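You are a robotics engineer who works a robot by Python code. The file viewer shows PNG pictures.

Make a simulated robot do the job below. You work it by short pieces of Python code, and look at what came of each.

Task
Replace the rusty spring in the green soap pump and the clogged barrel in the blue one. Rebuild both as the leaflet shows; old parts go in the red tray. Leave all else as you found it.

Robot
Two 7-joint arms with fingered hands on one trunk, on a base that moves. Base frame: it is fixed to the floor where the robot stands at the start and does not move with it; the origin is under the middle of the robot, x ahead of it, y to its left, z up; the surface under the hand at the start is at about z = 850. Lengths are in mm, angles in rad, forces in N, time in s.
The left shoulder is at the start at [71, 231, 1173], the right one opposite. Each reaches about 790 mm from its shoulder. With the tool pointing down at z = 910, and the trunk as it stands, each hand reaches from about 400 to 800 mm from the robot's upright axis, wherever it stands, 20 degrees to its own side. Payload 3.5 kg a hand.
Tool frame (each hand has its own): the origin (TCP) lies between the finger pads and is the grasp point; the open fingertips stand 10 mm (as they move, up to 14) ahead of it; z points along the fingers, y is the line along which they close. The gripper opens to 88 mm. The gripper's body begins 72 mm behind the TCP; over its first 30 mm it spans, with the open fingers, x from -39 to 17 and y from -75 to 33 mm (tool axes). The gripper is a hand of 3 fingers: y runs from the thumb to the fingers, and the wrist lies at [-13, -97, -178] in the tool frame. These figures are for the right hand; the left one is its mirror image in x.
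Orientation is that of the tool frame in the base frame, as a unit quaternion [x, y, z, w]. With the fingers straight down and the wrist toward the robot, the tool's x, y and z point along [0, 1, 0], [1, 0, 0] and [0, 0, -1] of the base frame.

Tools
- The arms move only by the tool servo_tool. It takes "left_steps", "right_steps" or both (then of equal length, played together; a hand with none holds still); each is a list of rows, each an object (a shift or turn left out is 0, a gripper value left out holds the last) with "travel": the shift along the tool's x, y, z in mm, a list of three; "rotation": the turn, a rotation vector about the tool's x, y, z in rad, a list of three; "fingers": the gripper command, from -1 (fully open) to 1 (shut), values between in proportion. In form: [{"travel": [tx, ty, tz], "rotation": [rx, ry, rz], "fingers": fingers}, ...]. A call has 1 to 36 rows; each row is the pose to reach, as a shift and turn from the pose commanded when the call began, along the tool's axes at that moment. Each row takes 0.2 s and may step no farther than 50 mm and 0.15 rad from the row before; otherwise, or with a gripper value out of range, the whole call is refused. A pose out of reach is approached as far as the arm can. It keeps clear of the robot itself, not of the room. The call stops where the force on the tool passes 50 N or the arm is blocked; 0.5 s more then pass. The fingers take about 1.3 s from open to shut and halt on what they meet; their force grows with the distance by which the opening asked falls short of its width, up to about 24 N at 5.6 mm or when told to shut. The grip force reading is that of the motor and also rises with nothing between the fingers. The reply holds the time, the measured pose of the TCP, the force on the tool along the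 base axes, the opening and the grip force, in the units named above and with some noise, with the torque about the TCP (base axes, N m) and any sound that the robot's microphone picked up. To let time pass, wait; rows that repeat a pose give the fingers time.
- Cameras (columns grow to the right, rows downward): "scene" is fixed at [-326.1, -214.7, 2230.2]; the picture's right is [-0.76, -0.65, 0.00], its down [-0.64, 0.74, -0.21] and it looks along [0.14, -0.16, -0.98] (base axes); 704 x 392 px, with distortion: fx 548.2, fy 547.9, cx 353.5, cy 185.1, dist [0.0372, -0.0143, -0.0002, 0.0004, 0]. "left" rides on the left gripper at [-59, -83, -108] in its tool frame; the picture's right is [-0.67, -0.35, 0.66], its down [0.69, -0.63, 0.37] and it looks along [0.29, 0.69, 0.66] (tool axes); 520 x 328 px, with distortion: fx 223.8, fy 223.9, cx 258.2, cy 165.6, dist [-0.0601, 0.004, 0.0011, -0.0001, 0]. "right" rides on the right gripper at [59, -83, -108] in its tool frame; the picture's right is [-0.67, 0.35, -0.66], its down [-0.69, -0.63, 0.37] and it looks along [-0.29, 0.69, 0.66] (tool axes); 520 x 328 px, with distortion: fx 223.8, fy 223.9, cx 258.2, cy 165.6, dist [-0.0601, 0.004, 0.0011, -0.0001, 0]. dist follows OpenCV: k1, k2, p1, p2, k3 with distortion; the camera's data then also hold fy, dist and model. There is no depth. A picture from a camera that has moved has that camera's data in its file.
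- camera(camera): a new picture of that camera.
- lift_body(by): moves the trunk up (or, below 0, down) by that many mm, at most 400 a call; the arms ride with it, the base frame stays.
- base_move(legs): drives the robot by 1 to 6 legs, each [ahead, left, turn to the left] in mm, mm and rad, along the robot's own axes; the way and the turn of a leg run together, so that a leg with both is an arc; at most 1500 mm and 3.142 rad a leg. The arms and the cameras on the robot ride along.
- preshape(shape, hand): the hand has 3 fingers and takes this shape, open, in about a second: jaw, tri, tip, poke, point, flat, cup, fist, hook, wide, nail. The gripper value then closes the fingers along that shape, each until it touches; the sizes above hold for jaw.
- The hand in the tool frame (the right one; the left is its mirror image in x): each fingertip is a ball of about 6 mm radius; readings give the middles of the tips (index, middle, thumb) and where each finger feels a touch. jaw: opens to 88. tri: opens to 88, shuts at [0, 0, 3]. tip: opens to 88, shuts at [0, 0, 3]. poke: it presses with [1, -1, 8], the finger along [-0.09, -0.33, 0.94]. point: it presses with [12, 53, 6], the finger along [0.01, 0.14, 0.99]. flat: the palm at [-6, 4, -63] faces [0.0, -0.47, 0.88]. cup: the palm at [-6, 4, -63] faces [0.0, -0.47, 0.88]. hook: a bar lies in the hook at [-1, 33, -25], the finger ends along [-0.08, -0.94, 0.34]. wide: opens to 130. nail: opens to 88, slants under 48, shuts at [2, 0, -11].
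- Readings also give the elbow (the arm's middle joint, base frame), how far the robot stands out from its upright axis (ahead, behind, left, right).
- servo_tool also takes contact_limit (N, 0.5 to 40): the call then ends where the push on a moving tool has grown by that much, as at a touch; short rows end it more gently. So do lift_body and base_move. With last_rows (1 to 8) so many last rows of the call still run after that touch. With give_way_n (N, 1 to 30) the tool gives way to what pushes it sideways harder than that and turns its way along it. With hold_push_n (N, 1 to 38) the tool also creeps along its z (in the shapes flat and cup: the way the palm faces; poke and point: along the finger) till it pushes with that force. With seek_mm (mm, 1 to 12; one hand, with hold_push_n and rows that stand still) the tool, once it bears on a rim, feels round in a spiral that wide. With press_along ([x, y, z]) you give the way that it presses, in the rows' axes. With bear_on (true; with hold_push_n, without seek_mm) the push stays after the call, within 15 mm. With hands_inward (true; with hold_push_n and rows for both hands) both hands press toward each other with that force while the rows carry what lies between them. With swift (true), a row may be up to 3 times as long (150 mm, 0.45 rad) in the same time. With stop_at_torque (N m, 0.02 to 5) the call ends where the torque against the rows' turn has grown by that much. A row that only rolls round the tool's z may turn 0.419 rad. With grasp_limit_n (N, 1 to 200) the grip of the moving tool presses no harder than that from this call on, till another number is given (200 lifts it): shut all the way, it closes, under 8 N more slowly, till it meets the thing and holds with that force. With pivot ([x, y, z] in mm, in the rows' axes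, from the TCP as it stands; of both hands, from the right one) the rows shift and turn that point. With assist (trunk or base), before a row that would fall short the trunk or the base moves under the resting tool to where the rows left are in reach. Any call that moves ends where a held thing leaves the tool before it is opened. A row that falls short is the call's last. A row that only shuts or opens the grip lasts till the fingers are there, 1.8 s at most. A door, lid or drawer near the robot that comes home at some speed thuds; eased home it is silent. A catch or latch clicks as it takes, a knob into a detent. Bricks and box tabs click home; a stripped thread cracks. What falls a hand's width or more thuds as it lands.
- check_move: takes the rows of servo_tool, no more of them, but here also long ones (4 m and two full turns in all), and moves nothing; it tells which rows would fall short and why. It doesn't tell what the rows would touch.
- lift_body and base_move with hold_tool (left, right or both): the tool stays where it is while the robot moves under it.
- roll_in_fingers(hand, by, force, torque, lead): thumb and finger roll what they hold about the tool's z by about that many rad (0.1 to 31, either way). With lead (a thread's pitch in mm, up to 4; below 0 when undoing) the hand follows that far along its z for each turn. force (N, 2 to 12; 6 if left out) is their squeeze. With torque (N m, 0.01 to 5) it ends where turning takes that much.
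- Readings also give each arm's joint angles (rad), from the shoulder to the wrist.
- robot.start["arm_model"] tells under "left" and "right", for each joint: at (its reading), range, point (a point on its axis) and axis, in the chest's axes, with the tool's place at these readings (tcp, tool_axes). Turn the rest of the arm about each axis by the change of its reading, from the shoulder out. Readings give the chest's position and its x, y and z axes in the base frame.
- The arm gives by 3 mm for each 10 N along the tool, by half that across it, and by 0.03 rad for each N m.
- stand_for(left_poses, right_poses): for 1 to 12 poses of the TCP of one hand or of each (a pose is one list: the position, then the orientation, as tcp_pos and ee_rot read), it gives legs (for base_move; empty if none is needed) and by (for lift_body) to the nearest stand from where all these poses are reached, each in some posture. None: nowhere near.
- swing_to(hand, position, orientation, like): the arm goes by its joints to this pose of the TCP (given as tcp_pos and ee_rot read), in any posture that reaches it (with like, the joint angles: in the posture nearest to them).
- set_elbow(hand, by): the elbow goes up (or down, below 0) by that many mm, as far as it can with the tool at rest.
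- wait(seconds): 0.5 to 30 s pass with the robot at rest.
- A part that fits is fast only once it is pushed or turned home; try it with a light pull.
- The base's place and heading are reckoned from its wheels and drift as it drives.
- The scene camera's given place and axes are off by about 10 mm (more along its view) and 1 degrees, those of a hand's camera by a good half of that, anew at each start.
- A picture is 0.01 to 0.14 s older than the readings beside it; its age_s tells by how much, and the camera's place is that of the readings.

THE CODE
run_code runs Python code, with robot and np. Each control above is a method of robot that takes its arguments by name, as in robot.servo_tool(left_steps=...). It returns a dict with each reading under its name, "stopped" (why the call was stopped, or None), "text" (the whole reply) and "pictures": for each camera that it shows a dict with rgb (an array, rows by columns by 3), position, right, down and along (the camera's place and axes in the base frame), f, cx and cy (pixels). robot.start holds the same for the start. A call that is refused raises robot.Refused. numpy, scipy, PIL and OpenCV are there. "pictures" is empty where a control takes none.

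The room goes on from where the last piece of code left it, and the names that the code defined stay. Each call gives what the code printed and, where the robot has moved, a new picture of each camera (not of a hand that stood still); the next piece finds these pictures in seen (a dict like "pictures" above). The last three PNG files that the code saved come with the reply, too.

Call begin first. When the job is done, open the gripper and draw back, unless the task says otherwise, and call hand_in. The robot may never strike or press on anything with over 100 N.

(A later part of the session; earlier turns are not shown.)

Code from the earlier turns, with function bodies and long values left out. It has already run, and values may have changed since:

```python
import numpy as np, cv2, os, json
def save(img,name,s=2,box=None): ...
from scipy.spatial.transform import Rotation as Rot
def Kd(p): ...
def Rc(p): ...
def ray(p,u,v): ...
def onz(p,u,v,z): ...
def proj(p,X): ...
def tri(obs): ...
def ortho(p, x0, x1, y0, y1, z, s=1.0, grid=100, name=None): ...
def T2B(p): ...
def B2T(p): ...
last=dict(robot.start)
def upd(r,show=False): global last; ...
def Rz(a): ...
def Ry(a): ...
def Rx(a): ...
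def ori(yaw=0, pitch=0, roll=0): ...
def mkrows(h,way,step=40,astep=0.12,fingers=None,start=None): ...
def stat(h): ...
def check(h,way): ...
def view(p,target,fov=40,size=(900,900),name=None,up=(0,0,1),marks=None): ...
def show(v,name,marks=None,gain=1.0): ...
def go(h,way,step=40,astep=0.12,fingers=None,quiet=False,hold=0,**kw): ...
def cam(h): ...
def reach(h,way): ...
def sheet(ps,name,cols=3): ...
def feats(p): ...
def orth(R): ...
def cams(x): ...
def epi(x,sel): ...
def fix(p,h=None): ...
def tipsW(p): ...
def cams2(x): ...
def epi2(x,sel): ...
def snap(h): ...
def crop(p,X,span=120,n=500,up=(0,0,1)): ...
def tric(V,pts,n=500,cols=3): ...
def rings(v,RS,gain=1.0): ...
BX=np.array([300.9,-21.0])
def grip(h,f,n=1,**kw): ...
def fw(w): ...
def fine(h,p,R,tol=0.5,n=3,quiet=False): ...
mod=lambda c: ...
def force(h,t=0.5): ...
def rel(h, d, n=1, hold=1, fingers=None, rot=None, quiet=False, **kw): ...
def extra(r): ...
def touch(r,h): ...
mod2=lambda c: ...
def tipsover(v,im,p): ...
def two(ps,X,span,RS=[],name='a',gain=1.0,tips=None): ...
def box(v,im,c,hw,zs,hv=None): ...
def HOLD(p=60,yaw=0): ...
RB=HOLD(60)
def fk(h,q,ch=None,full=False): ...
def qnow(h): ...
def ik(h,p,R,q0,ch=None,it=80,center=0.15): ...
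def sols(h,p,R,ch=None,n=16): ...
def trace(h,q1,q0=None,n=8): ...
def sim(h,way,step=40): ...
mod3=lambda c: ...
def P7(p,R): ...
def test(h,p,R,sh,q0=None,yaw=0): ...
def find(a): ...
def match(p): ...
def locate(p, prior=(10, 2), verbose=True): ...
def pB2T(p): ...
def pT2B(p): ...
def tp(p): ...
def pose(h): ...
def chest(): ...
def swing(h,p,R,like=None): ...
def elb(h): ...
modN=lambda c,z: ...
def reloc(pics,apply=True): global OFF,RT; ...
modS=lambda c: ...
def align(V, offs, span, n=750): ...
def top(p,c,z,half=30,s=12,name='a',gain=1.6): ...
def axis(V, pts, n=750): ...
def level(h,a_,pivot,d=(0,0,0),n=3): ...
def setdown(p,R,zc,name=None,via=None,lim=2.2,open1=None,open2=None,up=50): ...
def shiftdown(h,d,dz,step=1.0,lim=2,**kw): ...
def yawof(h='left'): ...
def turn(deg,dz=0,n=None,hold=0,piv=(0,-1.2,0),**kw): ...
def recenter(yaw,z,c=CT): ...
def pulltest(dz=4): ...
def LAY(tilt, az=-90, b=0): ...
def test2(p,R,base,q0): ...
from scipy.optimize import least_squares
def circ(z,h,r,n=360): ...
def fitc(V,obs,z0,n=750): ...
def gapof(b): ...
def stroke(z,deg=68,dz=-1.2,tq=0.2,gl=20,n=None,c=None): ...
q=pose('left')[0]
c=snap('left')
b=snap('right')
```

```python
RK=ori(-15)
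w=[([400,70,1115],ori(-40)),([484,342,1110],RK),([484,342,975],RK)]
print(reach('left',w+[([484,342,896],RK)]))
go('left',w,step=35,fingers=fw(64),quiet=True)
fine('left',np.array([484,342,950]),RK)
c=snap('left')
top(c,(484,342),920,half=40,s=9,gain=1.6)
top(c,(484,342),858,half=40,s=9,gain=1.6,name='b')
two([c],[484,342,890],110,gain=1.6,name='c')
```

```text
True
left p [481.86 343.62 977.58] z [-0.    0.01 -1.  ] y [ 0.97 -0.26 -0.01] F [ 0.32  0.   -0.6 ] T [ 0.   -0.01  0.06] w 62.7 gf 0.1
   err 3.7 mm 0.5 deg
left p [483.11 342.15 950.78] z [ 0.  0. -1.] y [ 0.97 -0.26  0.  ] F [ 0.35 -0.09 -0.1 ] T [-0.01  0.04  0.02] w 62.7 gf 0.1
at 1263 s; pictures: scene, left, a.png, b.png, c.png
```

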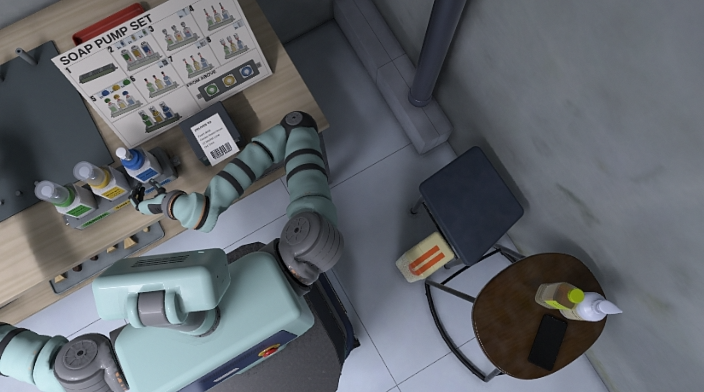

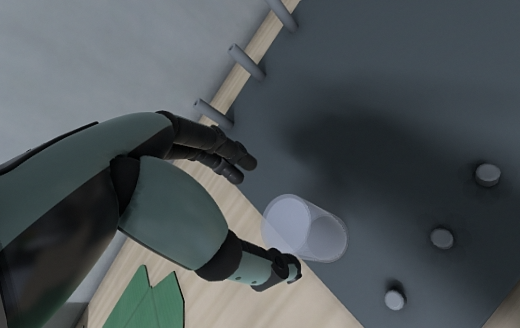

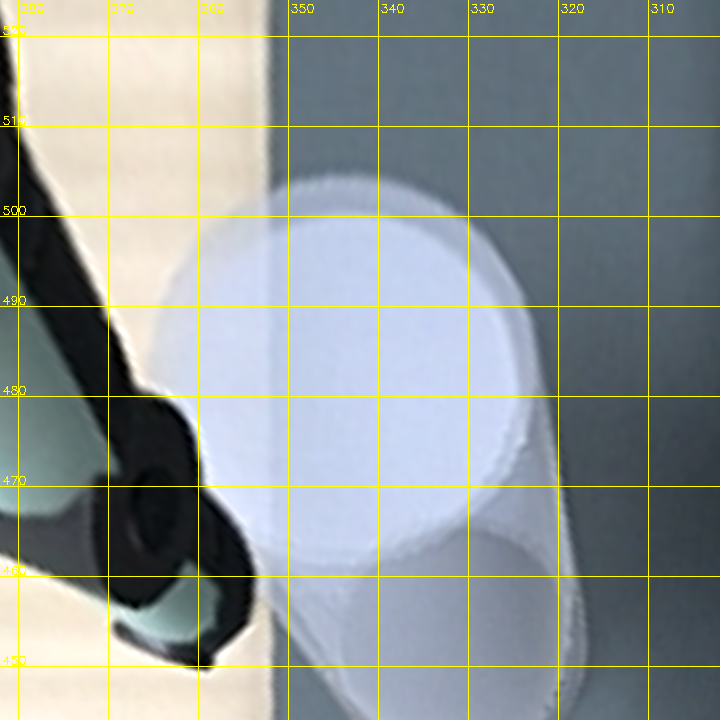

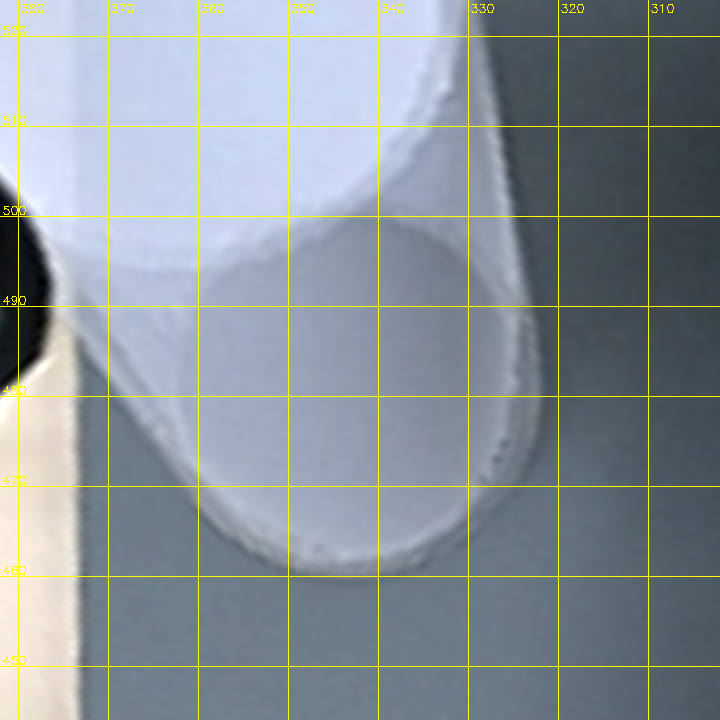

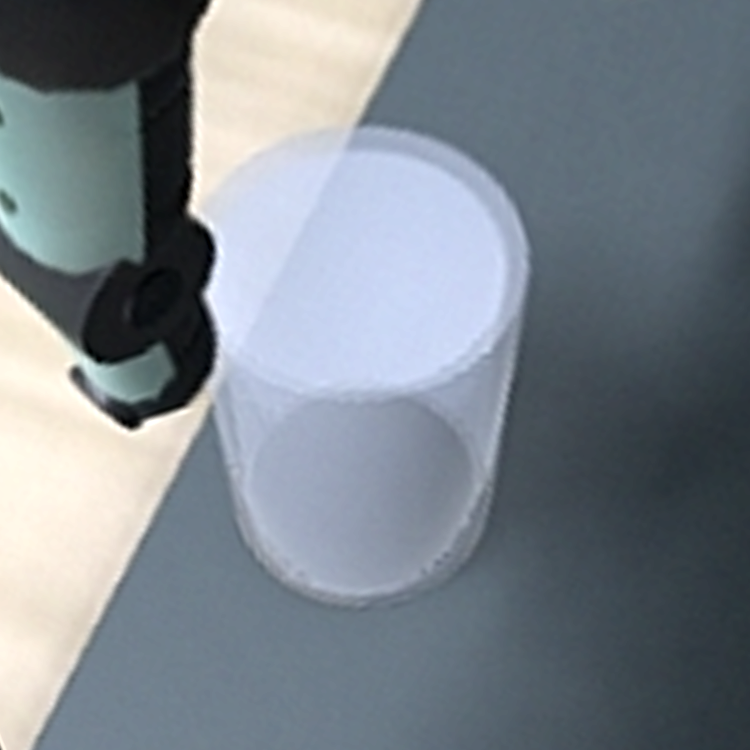

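```python
T=np.array([483.4,343.4])
q=pose('left')[0]
rel('left',[T[0]-q[0],T[1]-q[1],930-q[2]],n=4,contact_limit=3)
q=pose('left')[0]
rel('left',[(T[0]-q[0])*0.7,(T[1]-q[1])*0.7,899.5-q[2]],n=8,contact_limit=2)
c=snap('left')
grip('left',fw(50))
grip('left',1,grasp_limit_n=10); touch(last,'left'); stat('left')
ZK=pose('left')[0][2]
c2=snap('left')
r=rel('left',[0,0,25],n=5); touch(last,'left')
c3=snap('left')
two([c,c2,c3],[*T,900],120,gain=1.6)
```

```text
left p [481.83 343.39 929.88] z [ 0.  0. -1.] y [ 0.97 -0.26  0.  ] F [0.72 0.36 0.3 ] T [ 0.01  0.03 -0.01] w 62.7 gf 0.1
left p [485.42 344.33 898.58] z [ 0.  0. -1.] y [ 0.97 -0.26  0.  ] F [-0.12 -0.25  0.  ] T [ 0.01  0.01 -0.01] w 62.7 gf 0.0
left grip -0.14 w 49.8 gf 0.0 tips [[-7.0, 30.2, 2.9], [7.5, 30.9, 2.9], [0.4, -32.6, 3.0]] F [ 0.13 -0.06  0.8 ]
left grip 1 w 36.7 gf 6.6 tips [[-6.8, 23.4, 3.4], [7.7, 22.4, 3.2], [-0.4, -26.7, 3.7]] F [ 0.44  0.26 -0.4 ]
  touch [[-4.8, 18.4, 3.6], [6.7, 17.6, 2.9], [0.8, -22.0, 3.4]]
left p [484.95 344.17 898.58] z [ 0.  0. -1.] y [ 0.97 -0.26  0.  ] F [ 0.44  0.26 -0.4 ] T [ 0.03 -0.01  0.01] w 36.7 gf 6.6
left p [484.18 344.85 924.38] z [ 0.  0. -1.] y [ 0.97 -0.26  0.  ] F [ 0.31  0.32 -0.2 ] T [ 0.02 -0.02  0.01] w 34.9 gf 10.3
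  touch [[-6.2, 19.0, 3.3], [6.7, 17.9, 4.0], [-0.2, -21.1, 2.1]]
at 1271 s; pictures: scene, left, a.png
```

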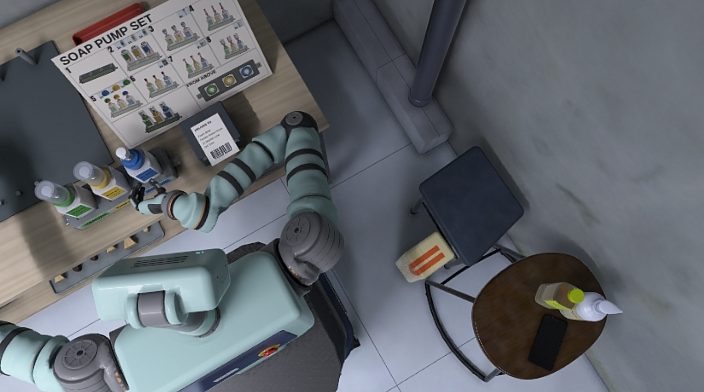

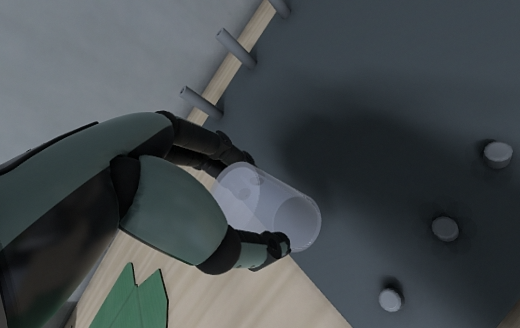

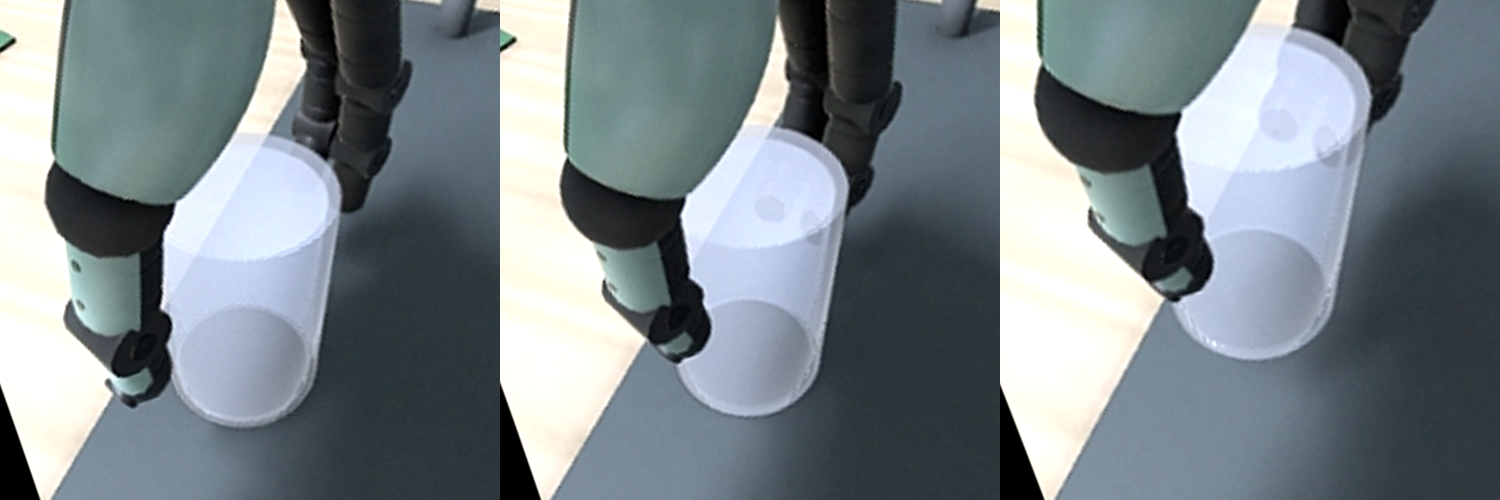

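```python
RK2=ori(-50)
q=pose('left')[0]
tg=np.array([300.3,-20.5,0])+1.5*RK2[:,1]
w=[([q[0],q[1],1120],RK),([400,70,1130],ori(-35)),([tg[0],tg[1],1130],RK2)]
print(reach('left',w+[([tg[0],tg[1],1033],RK2)]),tg)
go('left',w,step=35,quiet=True)
go('left',([tg[0],tg[1],1115],RK2),step=8,hold=1,quiet=True)
q=pose('left')[0]
rel('left',[tg[0]-q[0],tg[1]-q[1],1101-q[2]],n=4,contact_limit=2)
c=snap('left'); b=snap('right')
V=two([c,b],[*BX,1065],140,gain=1.15)
```

```text
True [301.26 -21.65   0.  ]
left p [ 303.08  -22.04 1100.08] z [ 0. -0. -1.] y [ 0.64 -0.77  0.  ] F [-0.61 -1.27  0.  ] T [-0.01  0.01  0.02] w 34.9 gf 10.8
at 1279 s; pictures: scene, left, a.png
```

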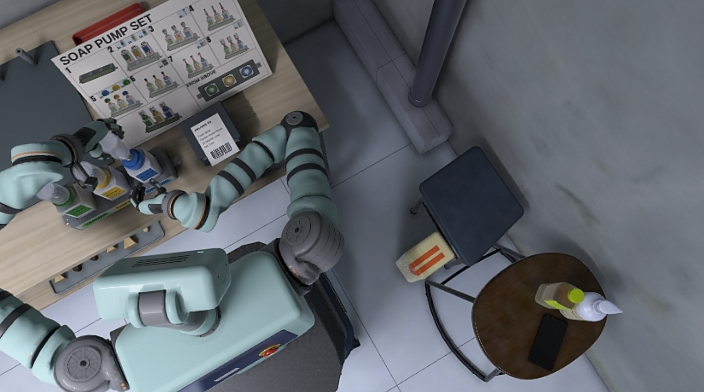

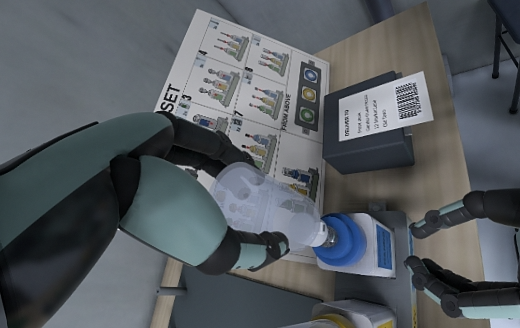

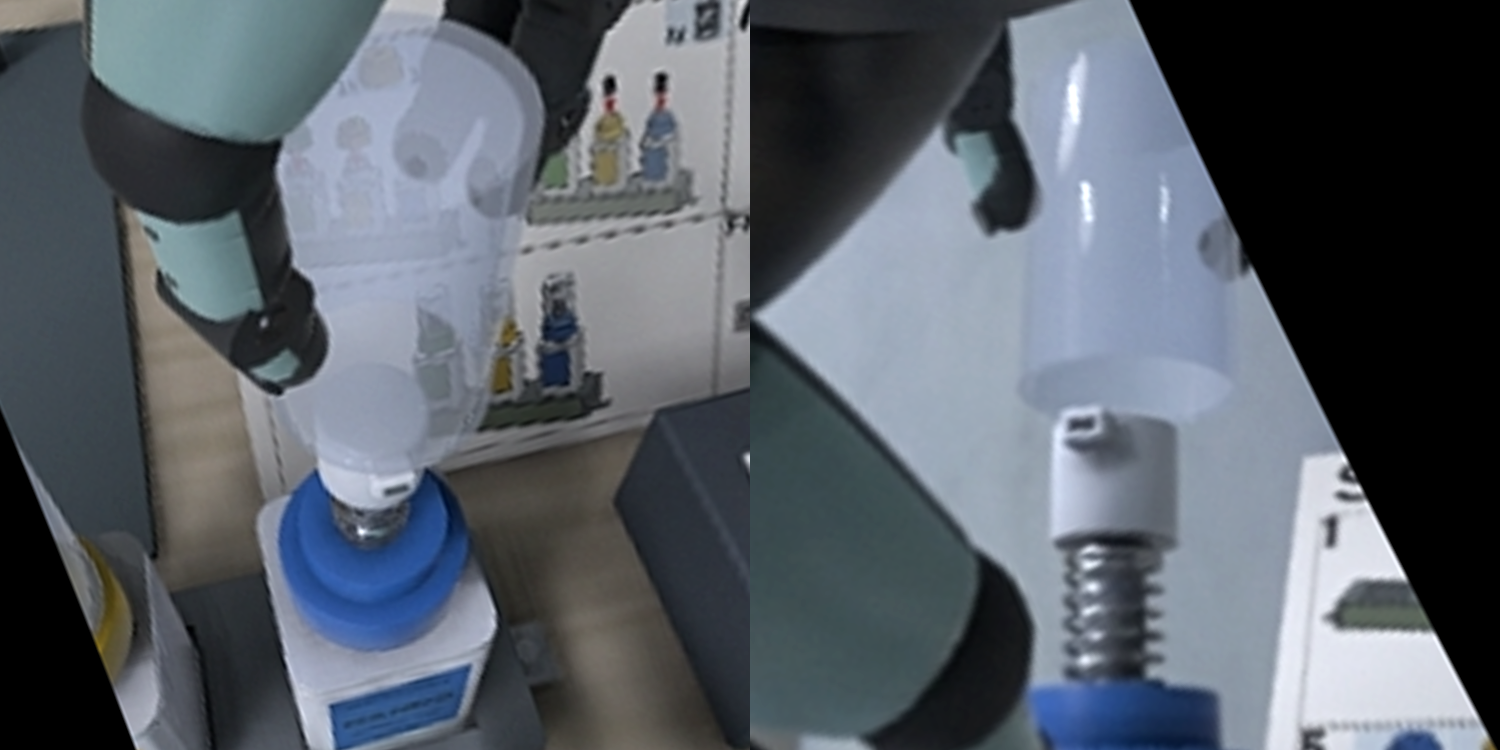

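```python
obs=[(0,62,21.5,[(440,22),(500,42),(545,120),(420,262),(340,266)]),
     (0,0,21.5,[(382,474),(440,459),(478,425),(290,435)]),
     (1,0,21.5,[(1020,388),(1236,388),(1128,355),(1190,416)]),
     (1,37,21.5,[(1035,205)])]
z,ax=fitc(V,obs,[302,-22,1060,0,0])
ims=[]
for v in V:
    im=np.clip(v['rgb']*1.15,0,255).astype(np.uint8)
    for h,r in[(0,21.5),(31,21.5),(62,21.5)]:
        for u,w_ in proj(v,circ(z,h,r,60)): cv2.circle(im,(int(round(u)),int(round(w_))),1,(255,0,255),-1)
    ims.append(im)
sheet(ims,'a',2)
a2,at2=axis(V,[((374,560),(371,410)),((1114,680),(1114,430))]); print(at2(1053),at2(1006))
```

```text
centre [ 303.31  -22.59 1063.31] axis [-9.82  2.88 99.48] tilt 5.9 res [ 3.4 10.1  0.6  0.5  3.5  0.7  0.5  0.3  0.4  3.4  4.5  1.1  8.4 19.2]
axis [  0.58   0.6  100.  ] tilt 0.5 deg
[ 298.81  -19.72 1053.  ] [ 298.54  -20.01 1006.  ]
at 1279 s; pictures: a.png
```

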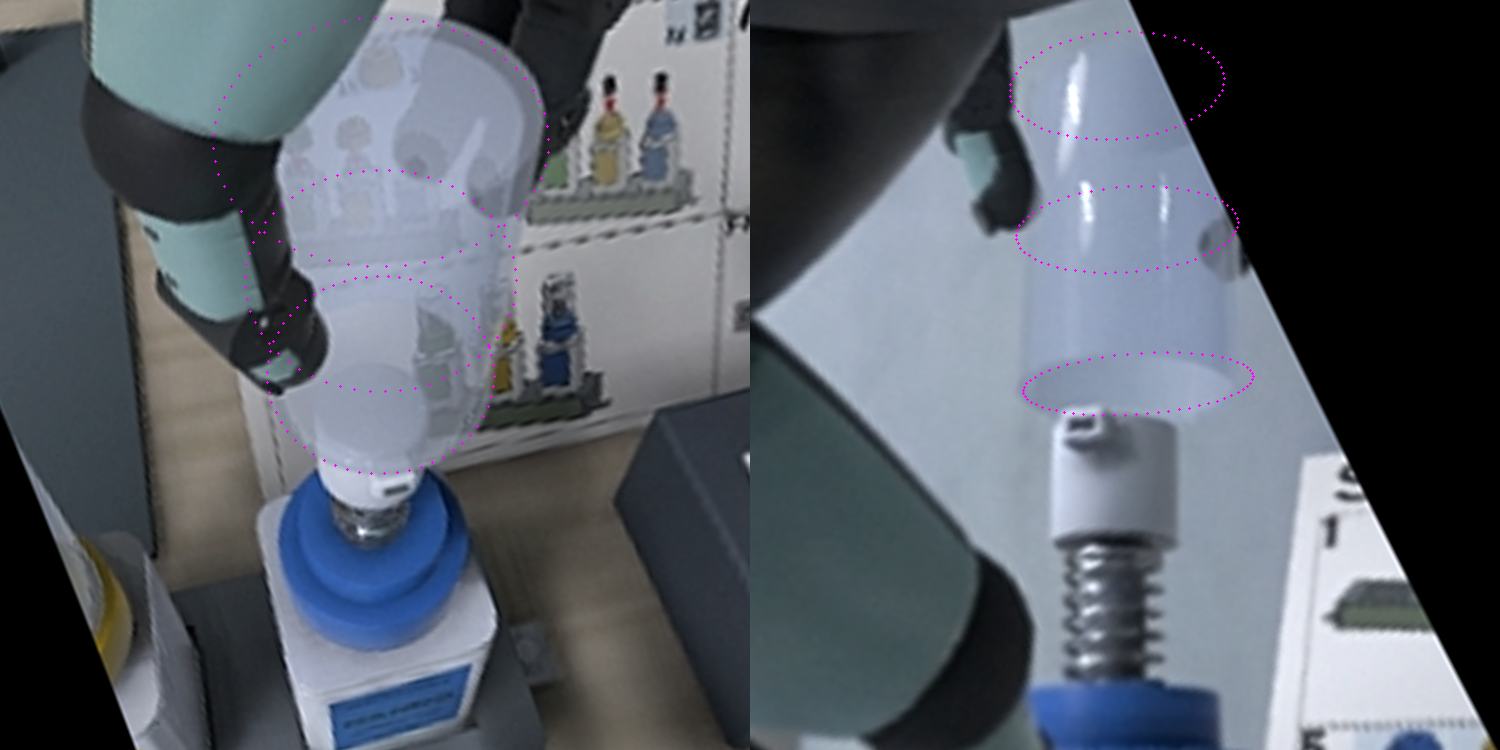

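```python
def fitc2(V,obs,z0,n=750):
    def res(z):
        out=[]
        for i,h,pts in obs:
            P=np.array(proj(V[i],circ(z,h*z[6]/62,z[5],2880)))
            for x,y in pts: out.append(np.min(np.linalg.norm(P-[x-i*n,y],axis=1)))
        out+= [(z[6]-62)*2,(z[5]-20.8)*3]
        return np.array(out)
    s=least_squares(res,z0,loss='soft_l1',f_scale=2,diff_step=None,jac=lambda z:np.array([(res(z+e*0.15)-res(z-e*0.15))/0.3 for e in np.eye(7)]).T)
    ax=Rot.from_rotvec([s.x[3]/100,s.x[4]/100,0]).apply([0,0,1])
    print(s.x,'axis',ax*100,'res',np.round(res(s.x),1)); return s.x,ax
obs=[(0,62,[(440,22),(500,45),(545,120),(420,258),(340,264)]),
     (0,0,[(382,474),(440,459),(478,425),(290,435)]),
     (1,0,[(1020,388),(1236,388),(1128,355),(1190,416)]),
     (1,35,[(1033,215)])]
z,ax=fitc2(V,obs,np.array([300.5,-22.5,1060,5,0,20.5,62.]))
a_,at=axis(V,[((381,375),(397,140)),((1128,388),(1138,230))]); print(at(1060))
ims=[]
for v in V:
    im=np.clip(v['rgb']*1.15,0,255).astype(np.uint8)
    for h in(0,31,z[6]):
        for u,w_ in proj(v,circ(z,h,z[5],60)): cv2.circle(im,(int(round(u)),int(round(w_))),1,(255,0,255),-1)
    ims.append(im)
sheet(ims,'a',2)
```

```text
[ 304.09  -22.7  1063.02   -3.67   -9.03   22.12   61.95] axis [-9.02  3.66 99.53] res [ 0.9  4.5  0.3  1.3  2.2  0.9  0.6  0.6  1.1  3.6  9.1  0.2  4.1 16.1 -0.1  4. ]
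axis [ 4.1  -4.75 99.8 ] tilt 3.6 deg
[ 300.19  -21.78 1060.  ]
at 1279 s; pictures: a.png
```

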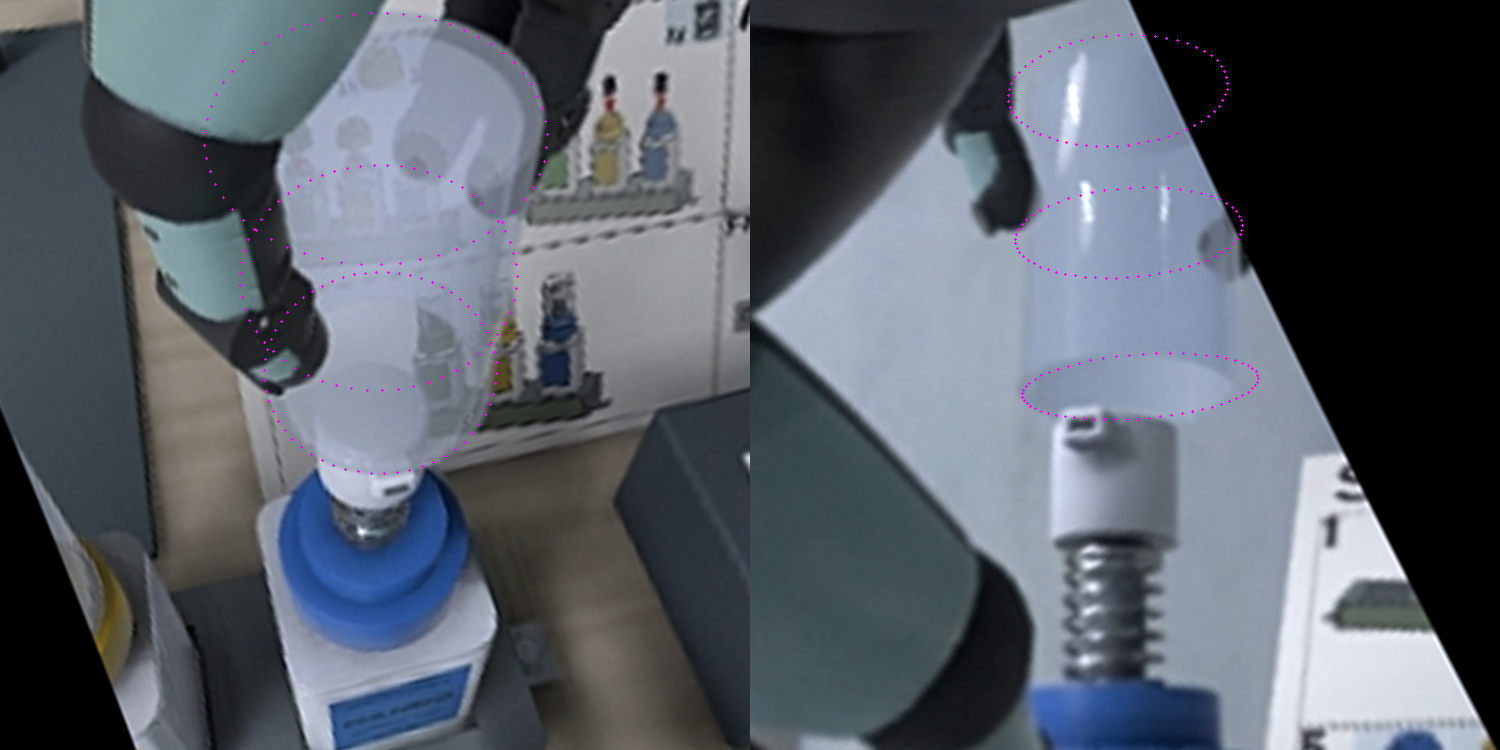

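```python
level('left',a_,at(1060),d=(-1.7,2.0,-1))
c=snap('left'); b=snap('right')
V=two([c,b],[*BX,1065],140,gain=1.15)
```

```text
left p [ 299.17  -18.11 1099.68] z [ 0.04 -0.05 -1.  ] y [ 0.64 -0.77  0.06] F [-0.35  0.09 -0.8 ] T [0.02 0.01 0.01] w 34.9 gf 9.8
   err 0.4 mm 0.3 deg
at 1281 s; pictures: scene, left, a.png
```

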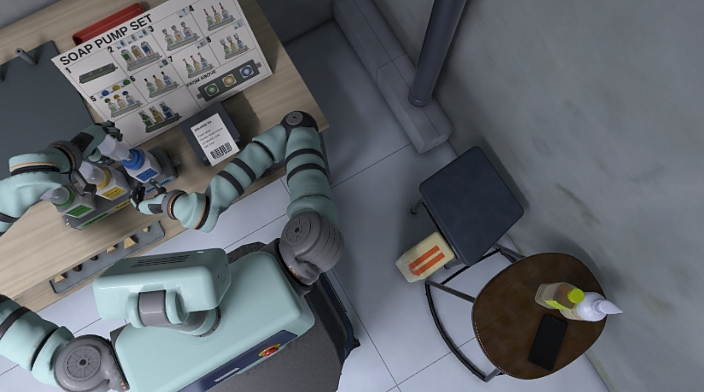

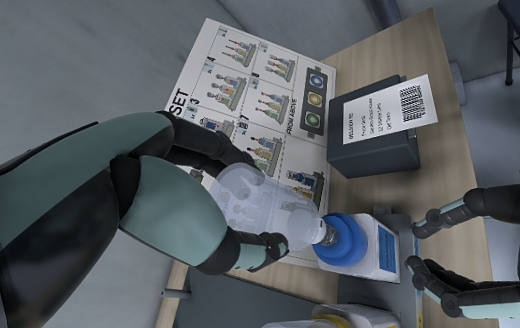

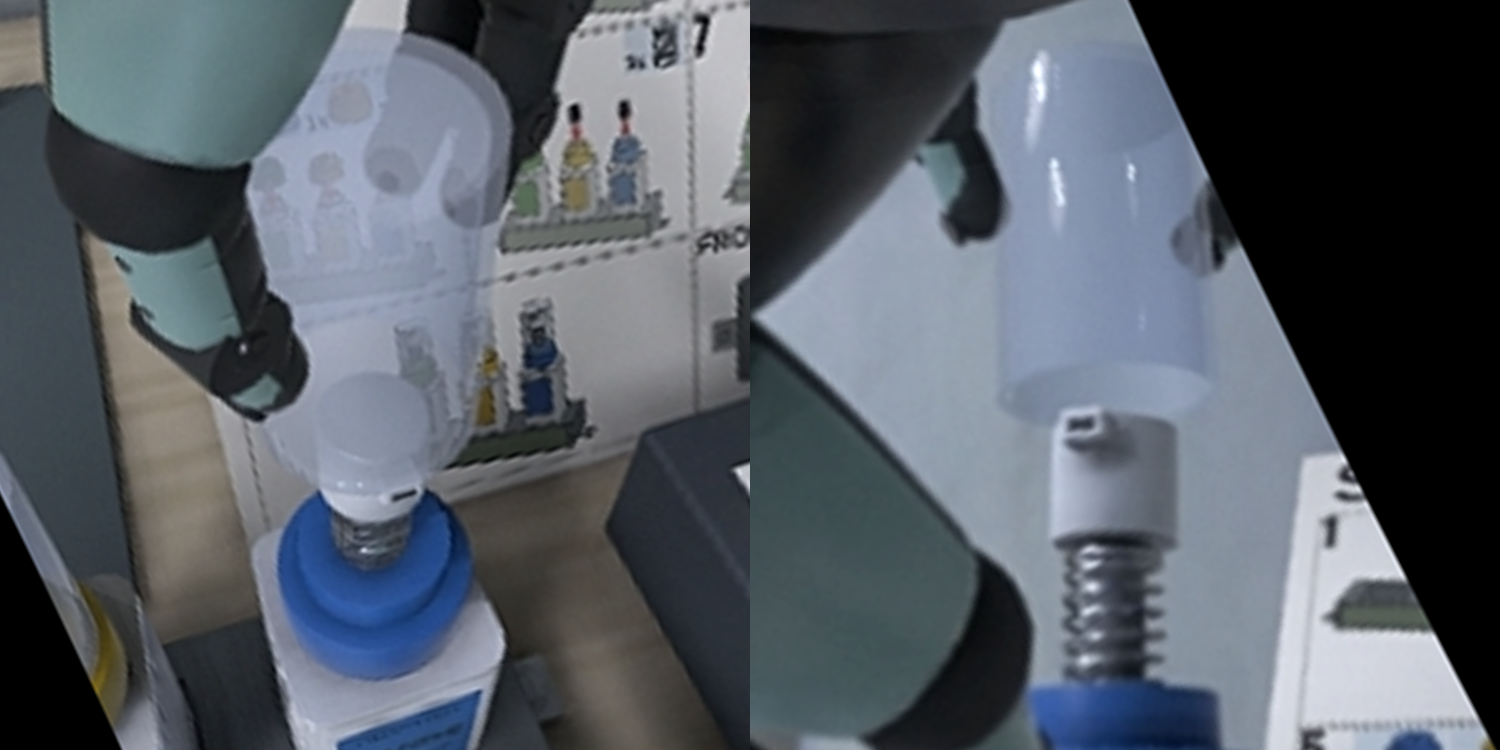

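```python
d=align(V,[-5,-7],140)
r=shiftdown('left',d+np.array([-0.3,0]),48,step=1.5,lim=1.6)
c=snap('left'); b=snap('right')
V=two([c,b],[*BX,1025],110,gain=1.15)
```

```text
shift [ 0.6  -1.16]
left p [ 298.92  -21.05 1052.98] z [ 0.04 -0.04 -1.  ] y [ 0.64 -0.77  0.06] F [-0.59 -1.05  0.2 ] T [ 0.02 -0.   -0.01] w 34.8 gf 10.1
  F [0.02 0.26 0.22]
at 1290 s; pictures: scene, left, a.png
```

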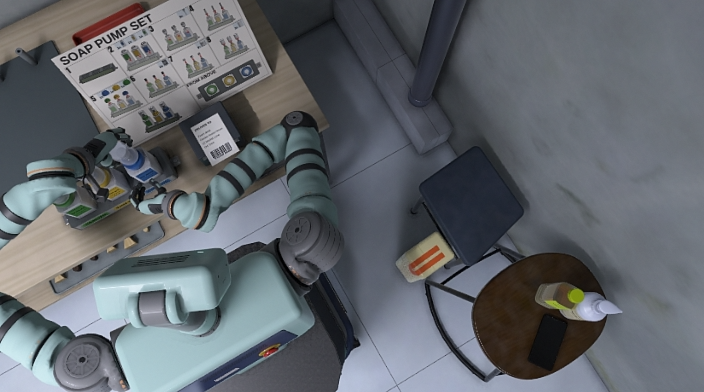

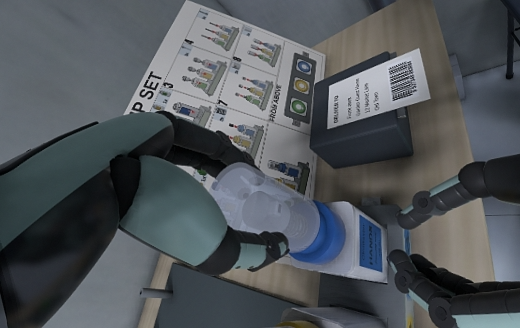

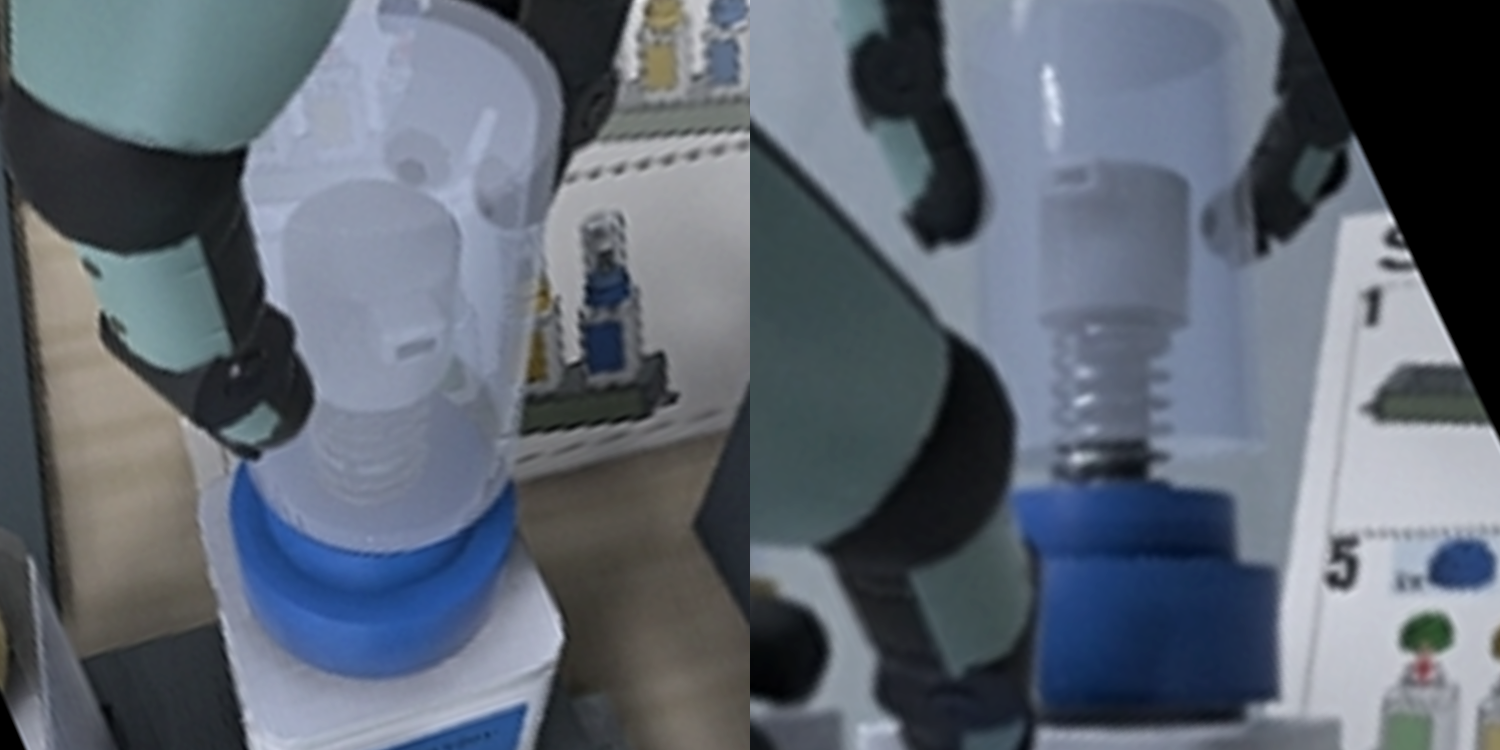

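```python
d=align(V,[7,4],110)
r=shiftdown('left',d,22,step=0.8,lim=2.5)
c=snap('left'); b=snap('right')
V=two([c,b],[*BX,1015],110,gain=1.15)
```

```text
shift [0.59 0.9 ]
STOPPED: stopped in row 24 (left hand): the force on the tool changed by as much as was asked; the commanded pose now lies on the row's line, as far along as the tool got
left p [ 300.19  -19.23 1035.08] z [ 0.04 -0.04 -1.  ] y [ 0.64 -0.77  0.06] F [ 0.36 -1.04  2.5 ] T [0.02 0.02 0.  ] w 35.1 gf 10.3
  F [-0.28 -0.14  1.88]
at 1297 s; pictures: scene, left, a.png
```

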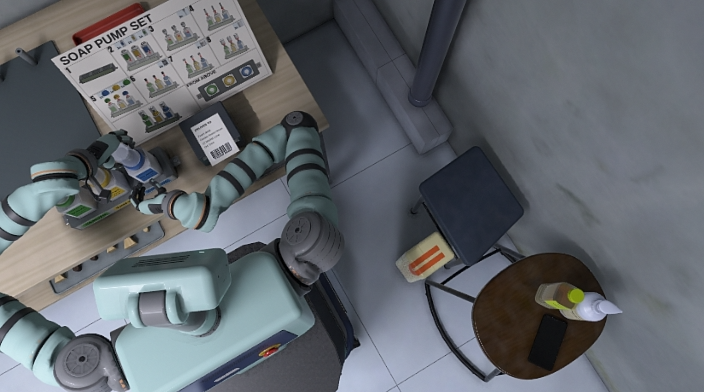

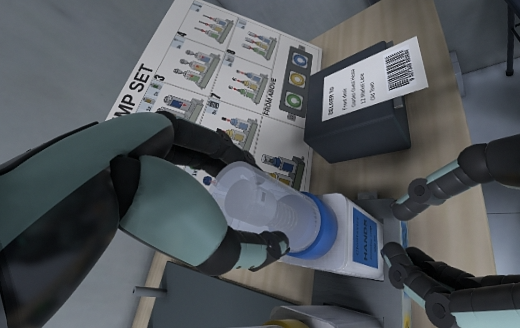

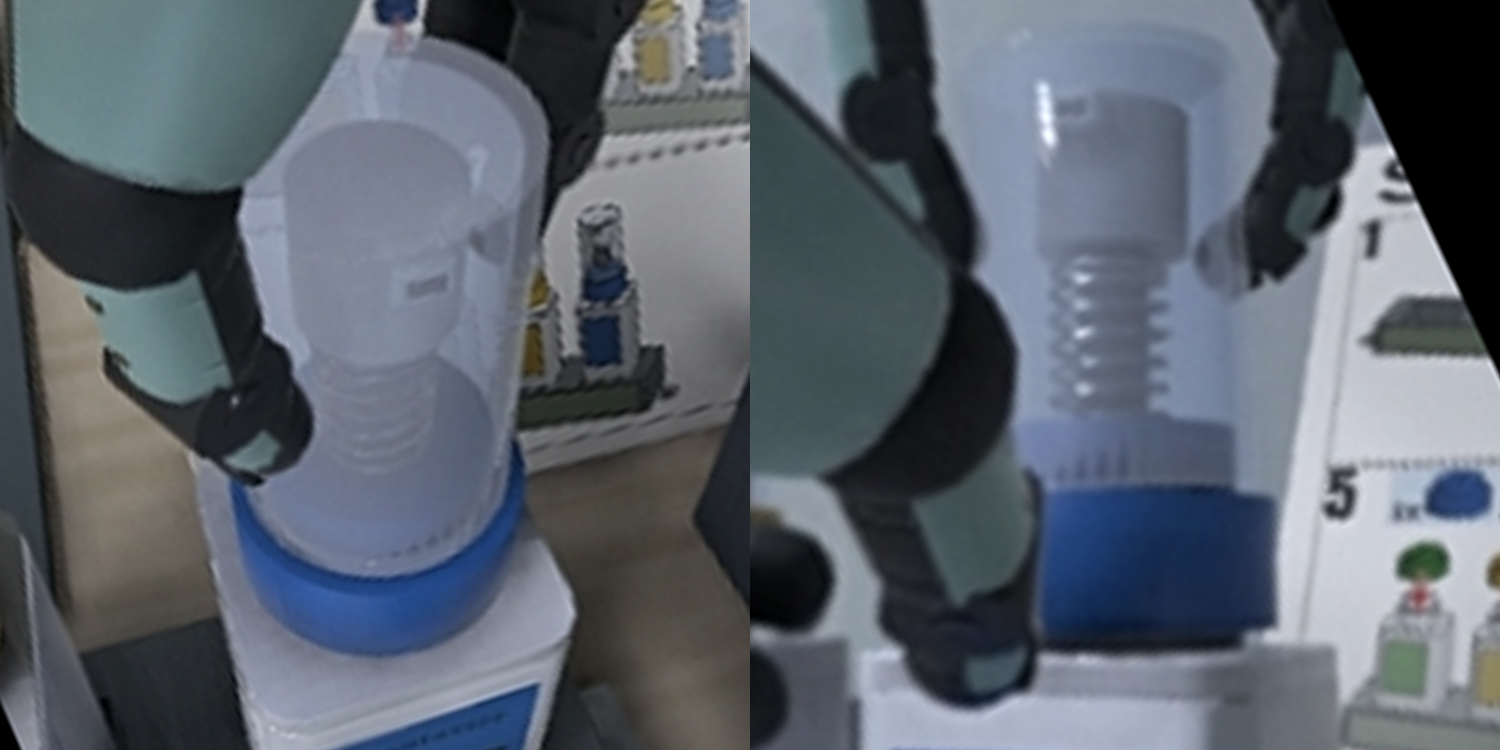

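```python
for i in range(5):
    r=rel('left',[0.0,-0.2,-0.8],n=2,hold=2,quiet=True)
    f=B2T(r['left_mean force'])
    print(pose('left')[0],f,last['left_grip_width'])
    if f[2]>6: break
rel('left',[0,0,1.5],n=2,quiet=True)
grip('left',fw(46)); grip('left',fw(54)); grip('left',fw(64))
rel('left',[0,0,45],n=6,contact_limit=2.5)
rel('left',[0,0,45],n=3)
c=snap('left'); b=snap('right')
V=two([c,b],[*BX,1010],150,gain=1.15)
```

```text
[ 299.88  -19.23 1035.08] [ 0.23 -0.39  1.62] 35.1
[ 299.97  -19.2  1035.08] [-0.14 -0.28  1.63] 35.1
[ 300.7   -19.16 1034.88] [-0.37 -0.07  3.13] 35.1
[ 301.15  -19.53 1034.38] [-0.02  0.25  4.75] 35.1
[ 301.65  -19.46 1034.18] [-0.91  0.21  5.81] 35.1
left grip -0.05 w 44.4 gf 0.1 tips [[-8.0, 27.6, 3.0], [8.5, 27.9, 2.6], [-0.8, -29.9, 2.0]] F [-1.14 -0.08 -0.3 ]
left grip -0.23 w 52.6 gf 0.0 tips [[-7.9, 32.7, 2.2], [7.5, 32.4, 2.6], [0.9, -32.9, 2.4]] F [-0.19 -0.07 -0.2 ]
left grip -0.45 w 63.0 gf 0.0 tips [[-7.9, 37.0, 2.8], [8.2, 38.5, 3.2], [0.1, -38.7, 1.5]] F [-0.48  0.15  0.  ]
left p [ 302.24  -18.73 1079.18] z [ 0.04 -0.05 -1.  ] y [ 0.64 -0.77  0.06] F [-0.79 -0.17  0.3 ] T [ 0.02 -0.02  0.  ] w 63.0 gf 0.0
left p [ 302.25  -21.16 1124.48] z [ 0.04 -0.04 -1.  ] y [ 0.64 -0.77  0.06] F [ 0.4   0.67 -0.2 ] T [-0.01  0.01  0.01] w 63.5 gf 0.1
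at 1310 s; pictures: scene, left, a.png
```

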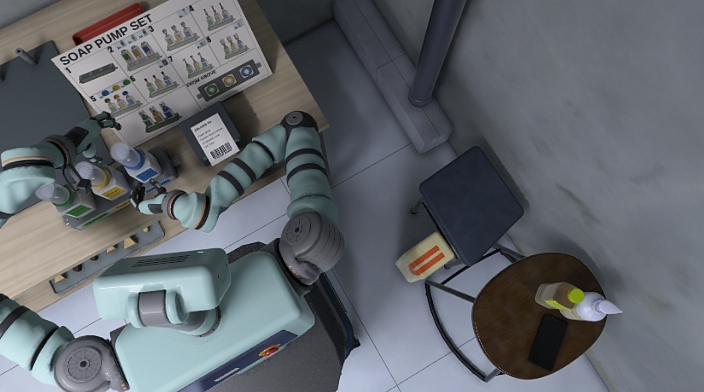

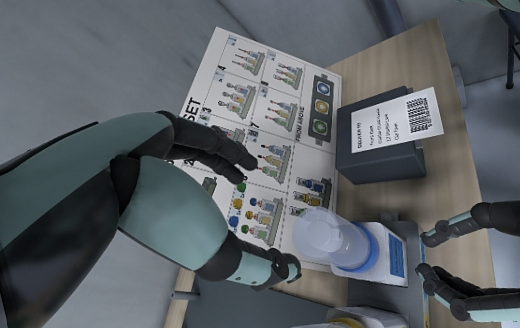

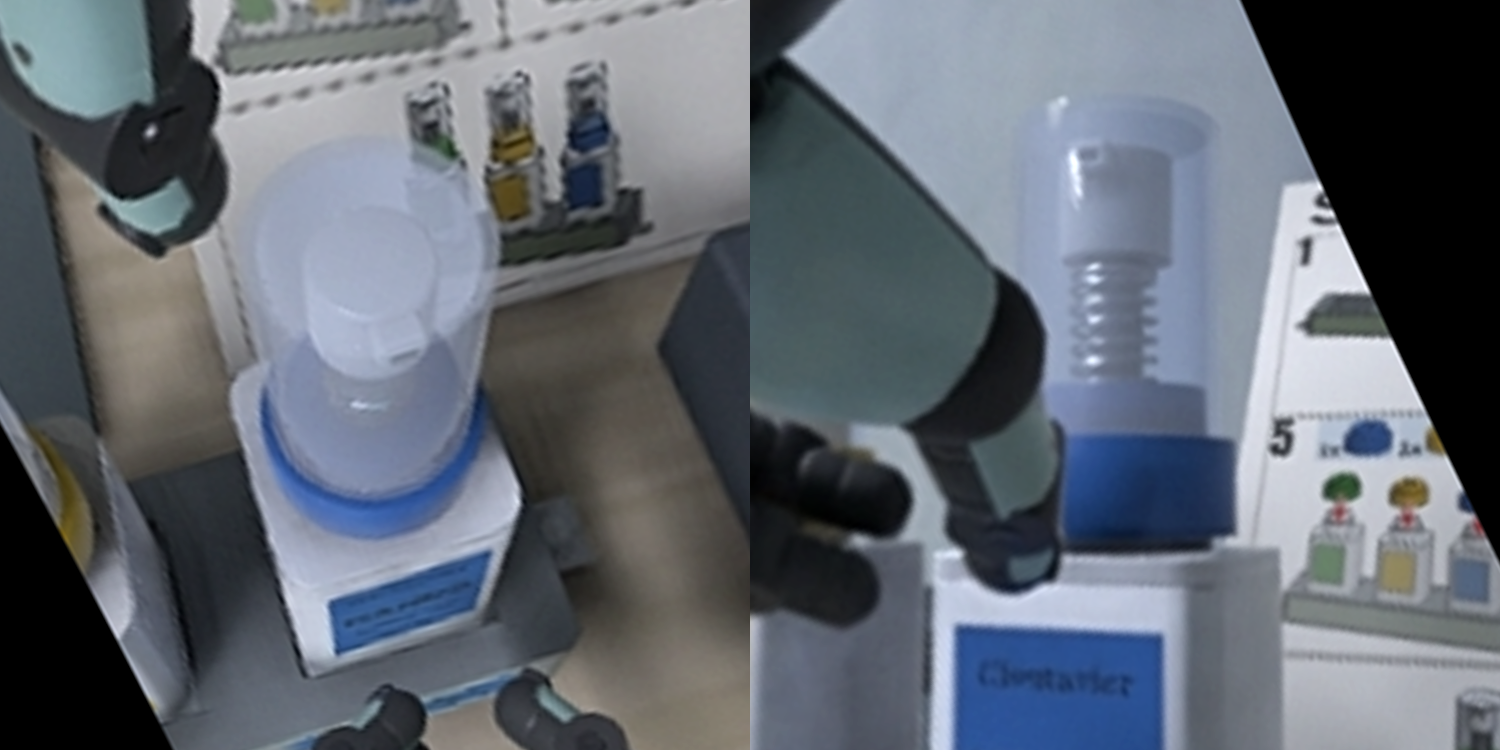

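```python
w=[(np.array([215,-21,978.]),RB),(np.array([212,-45,1020.]),HOLD(35,-5)),(np.array([210,-125,1070.]),HOLD(10,-15))]
print(reach('right',w))
go('right',w,step=20,quiet=True); stat('right')
w=[([290,20,1150],ori(-35)),([270,70,1150],ori(-35))]
print(reach('left',w))
go('left',w,step=25,quiet=True); stat('left')
c=snap('left'); b=snap('right')
V=two([c,b],[300,67,990],300,gain=1.15)
```

```text
True
right p [ 208.   -126.51 1072.78] z [ 0.17 -0.04 -0.99] y [0.26 0.97 0.  ] F [ 0.77 -0.68  0.1 ] T [ 0.01 -0.04  0.01] w 14.1 gf 0.1
   err 3.7 mm 0.2 deg
right p [ 208.   -126.51 1072.78] z [ 0.17 -0.04 -0.99] y [0.26 0.97 0.  ] F [ 0.77 -0.68  0.1 ] T [ 0.01 -0.04  0.01] w 14.1 gf 0.1
True
left p [ 268.87   73.85 1150.28] z [ 0.  0. -1.] y [ 0.82 -0.58  0.  ] F [0.12 0.25 0.2 ] T [ 0.01 -0.02 -0.04] w 63.5 gf 0.1
   err 4.0 mm 0.2 deg
left p [ 268.87   73.85 1150.28] z [ 0.  0. -1.] y [ 0.82 -0.58  0.  ] F [0.12 0.25 0.2 ] T [ 0.01 -0.02 -0.04] w 63.5 gf 0.1
at 1315 s; pictures: scene, right, left, a.png
```

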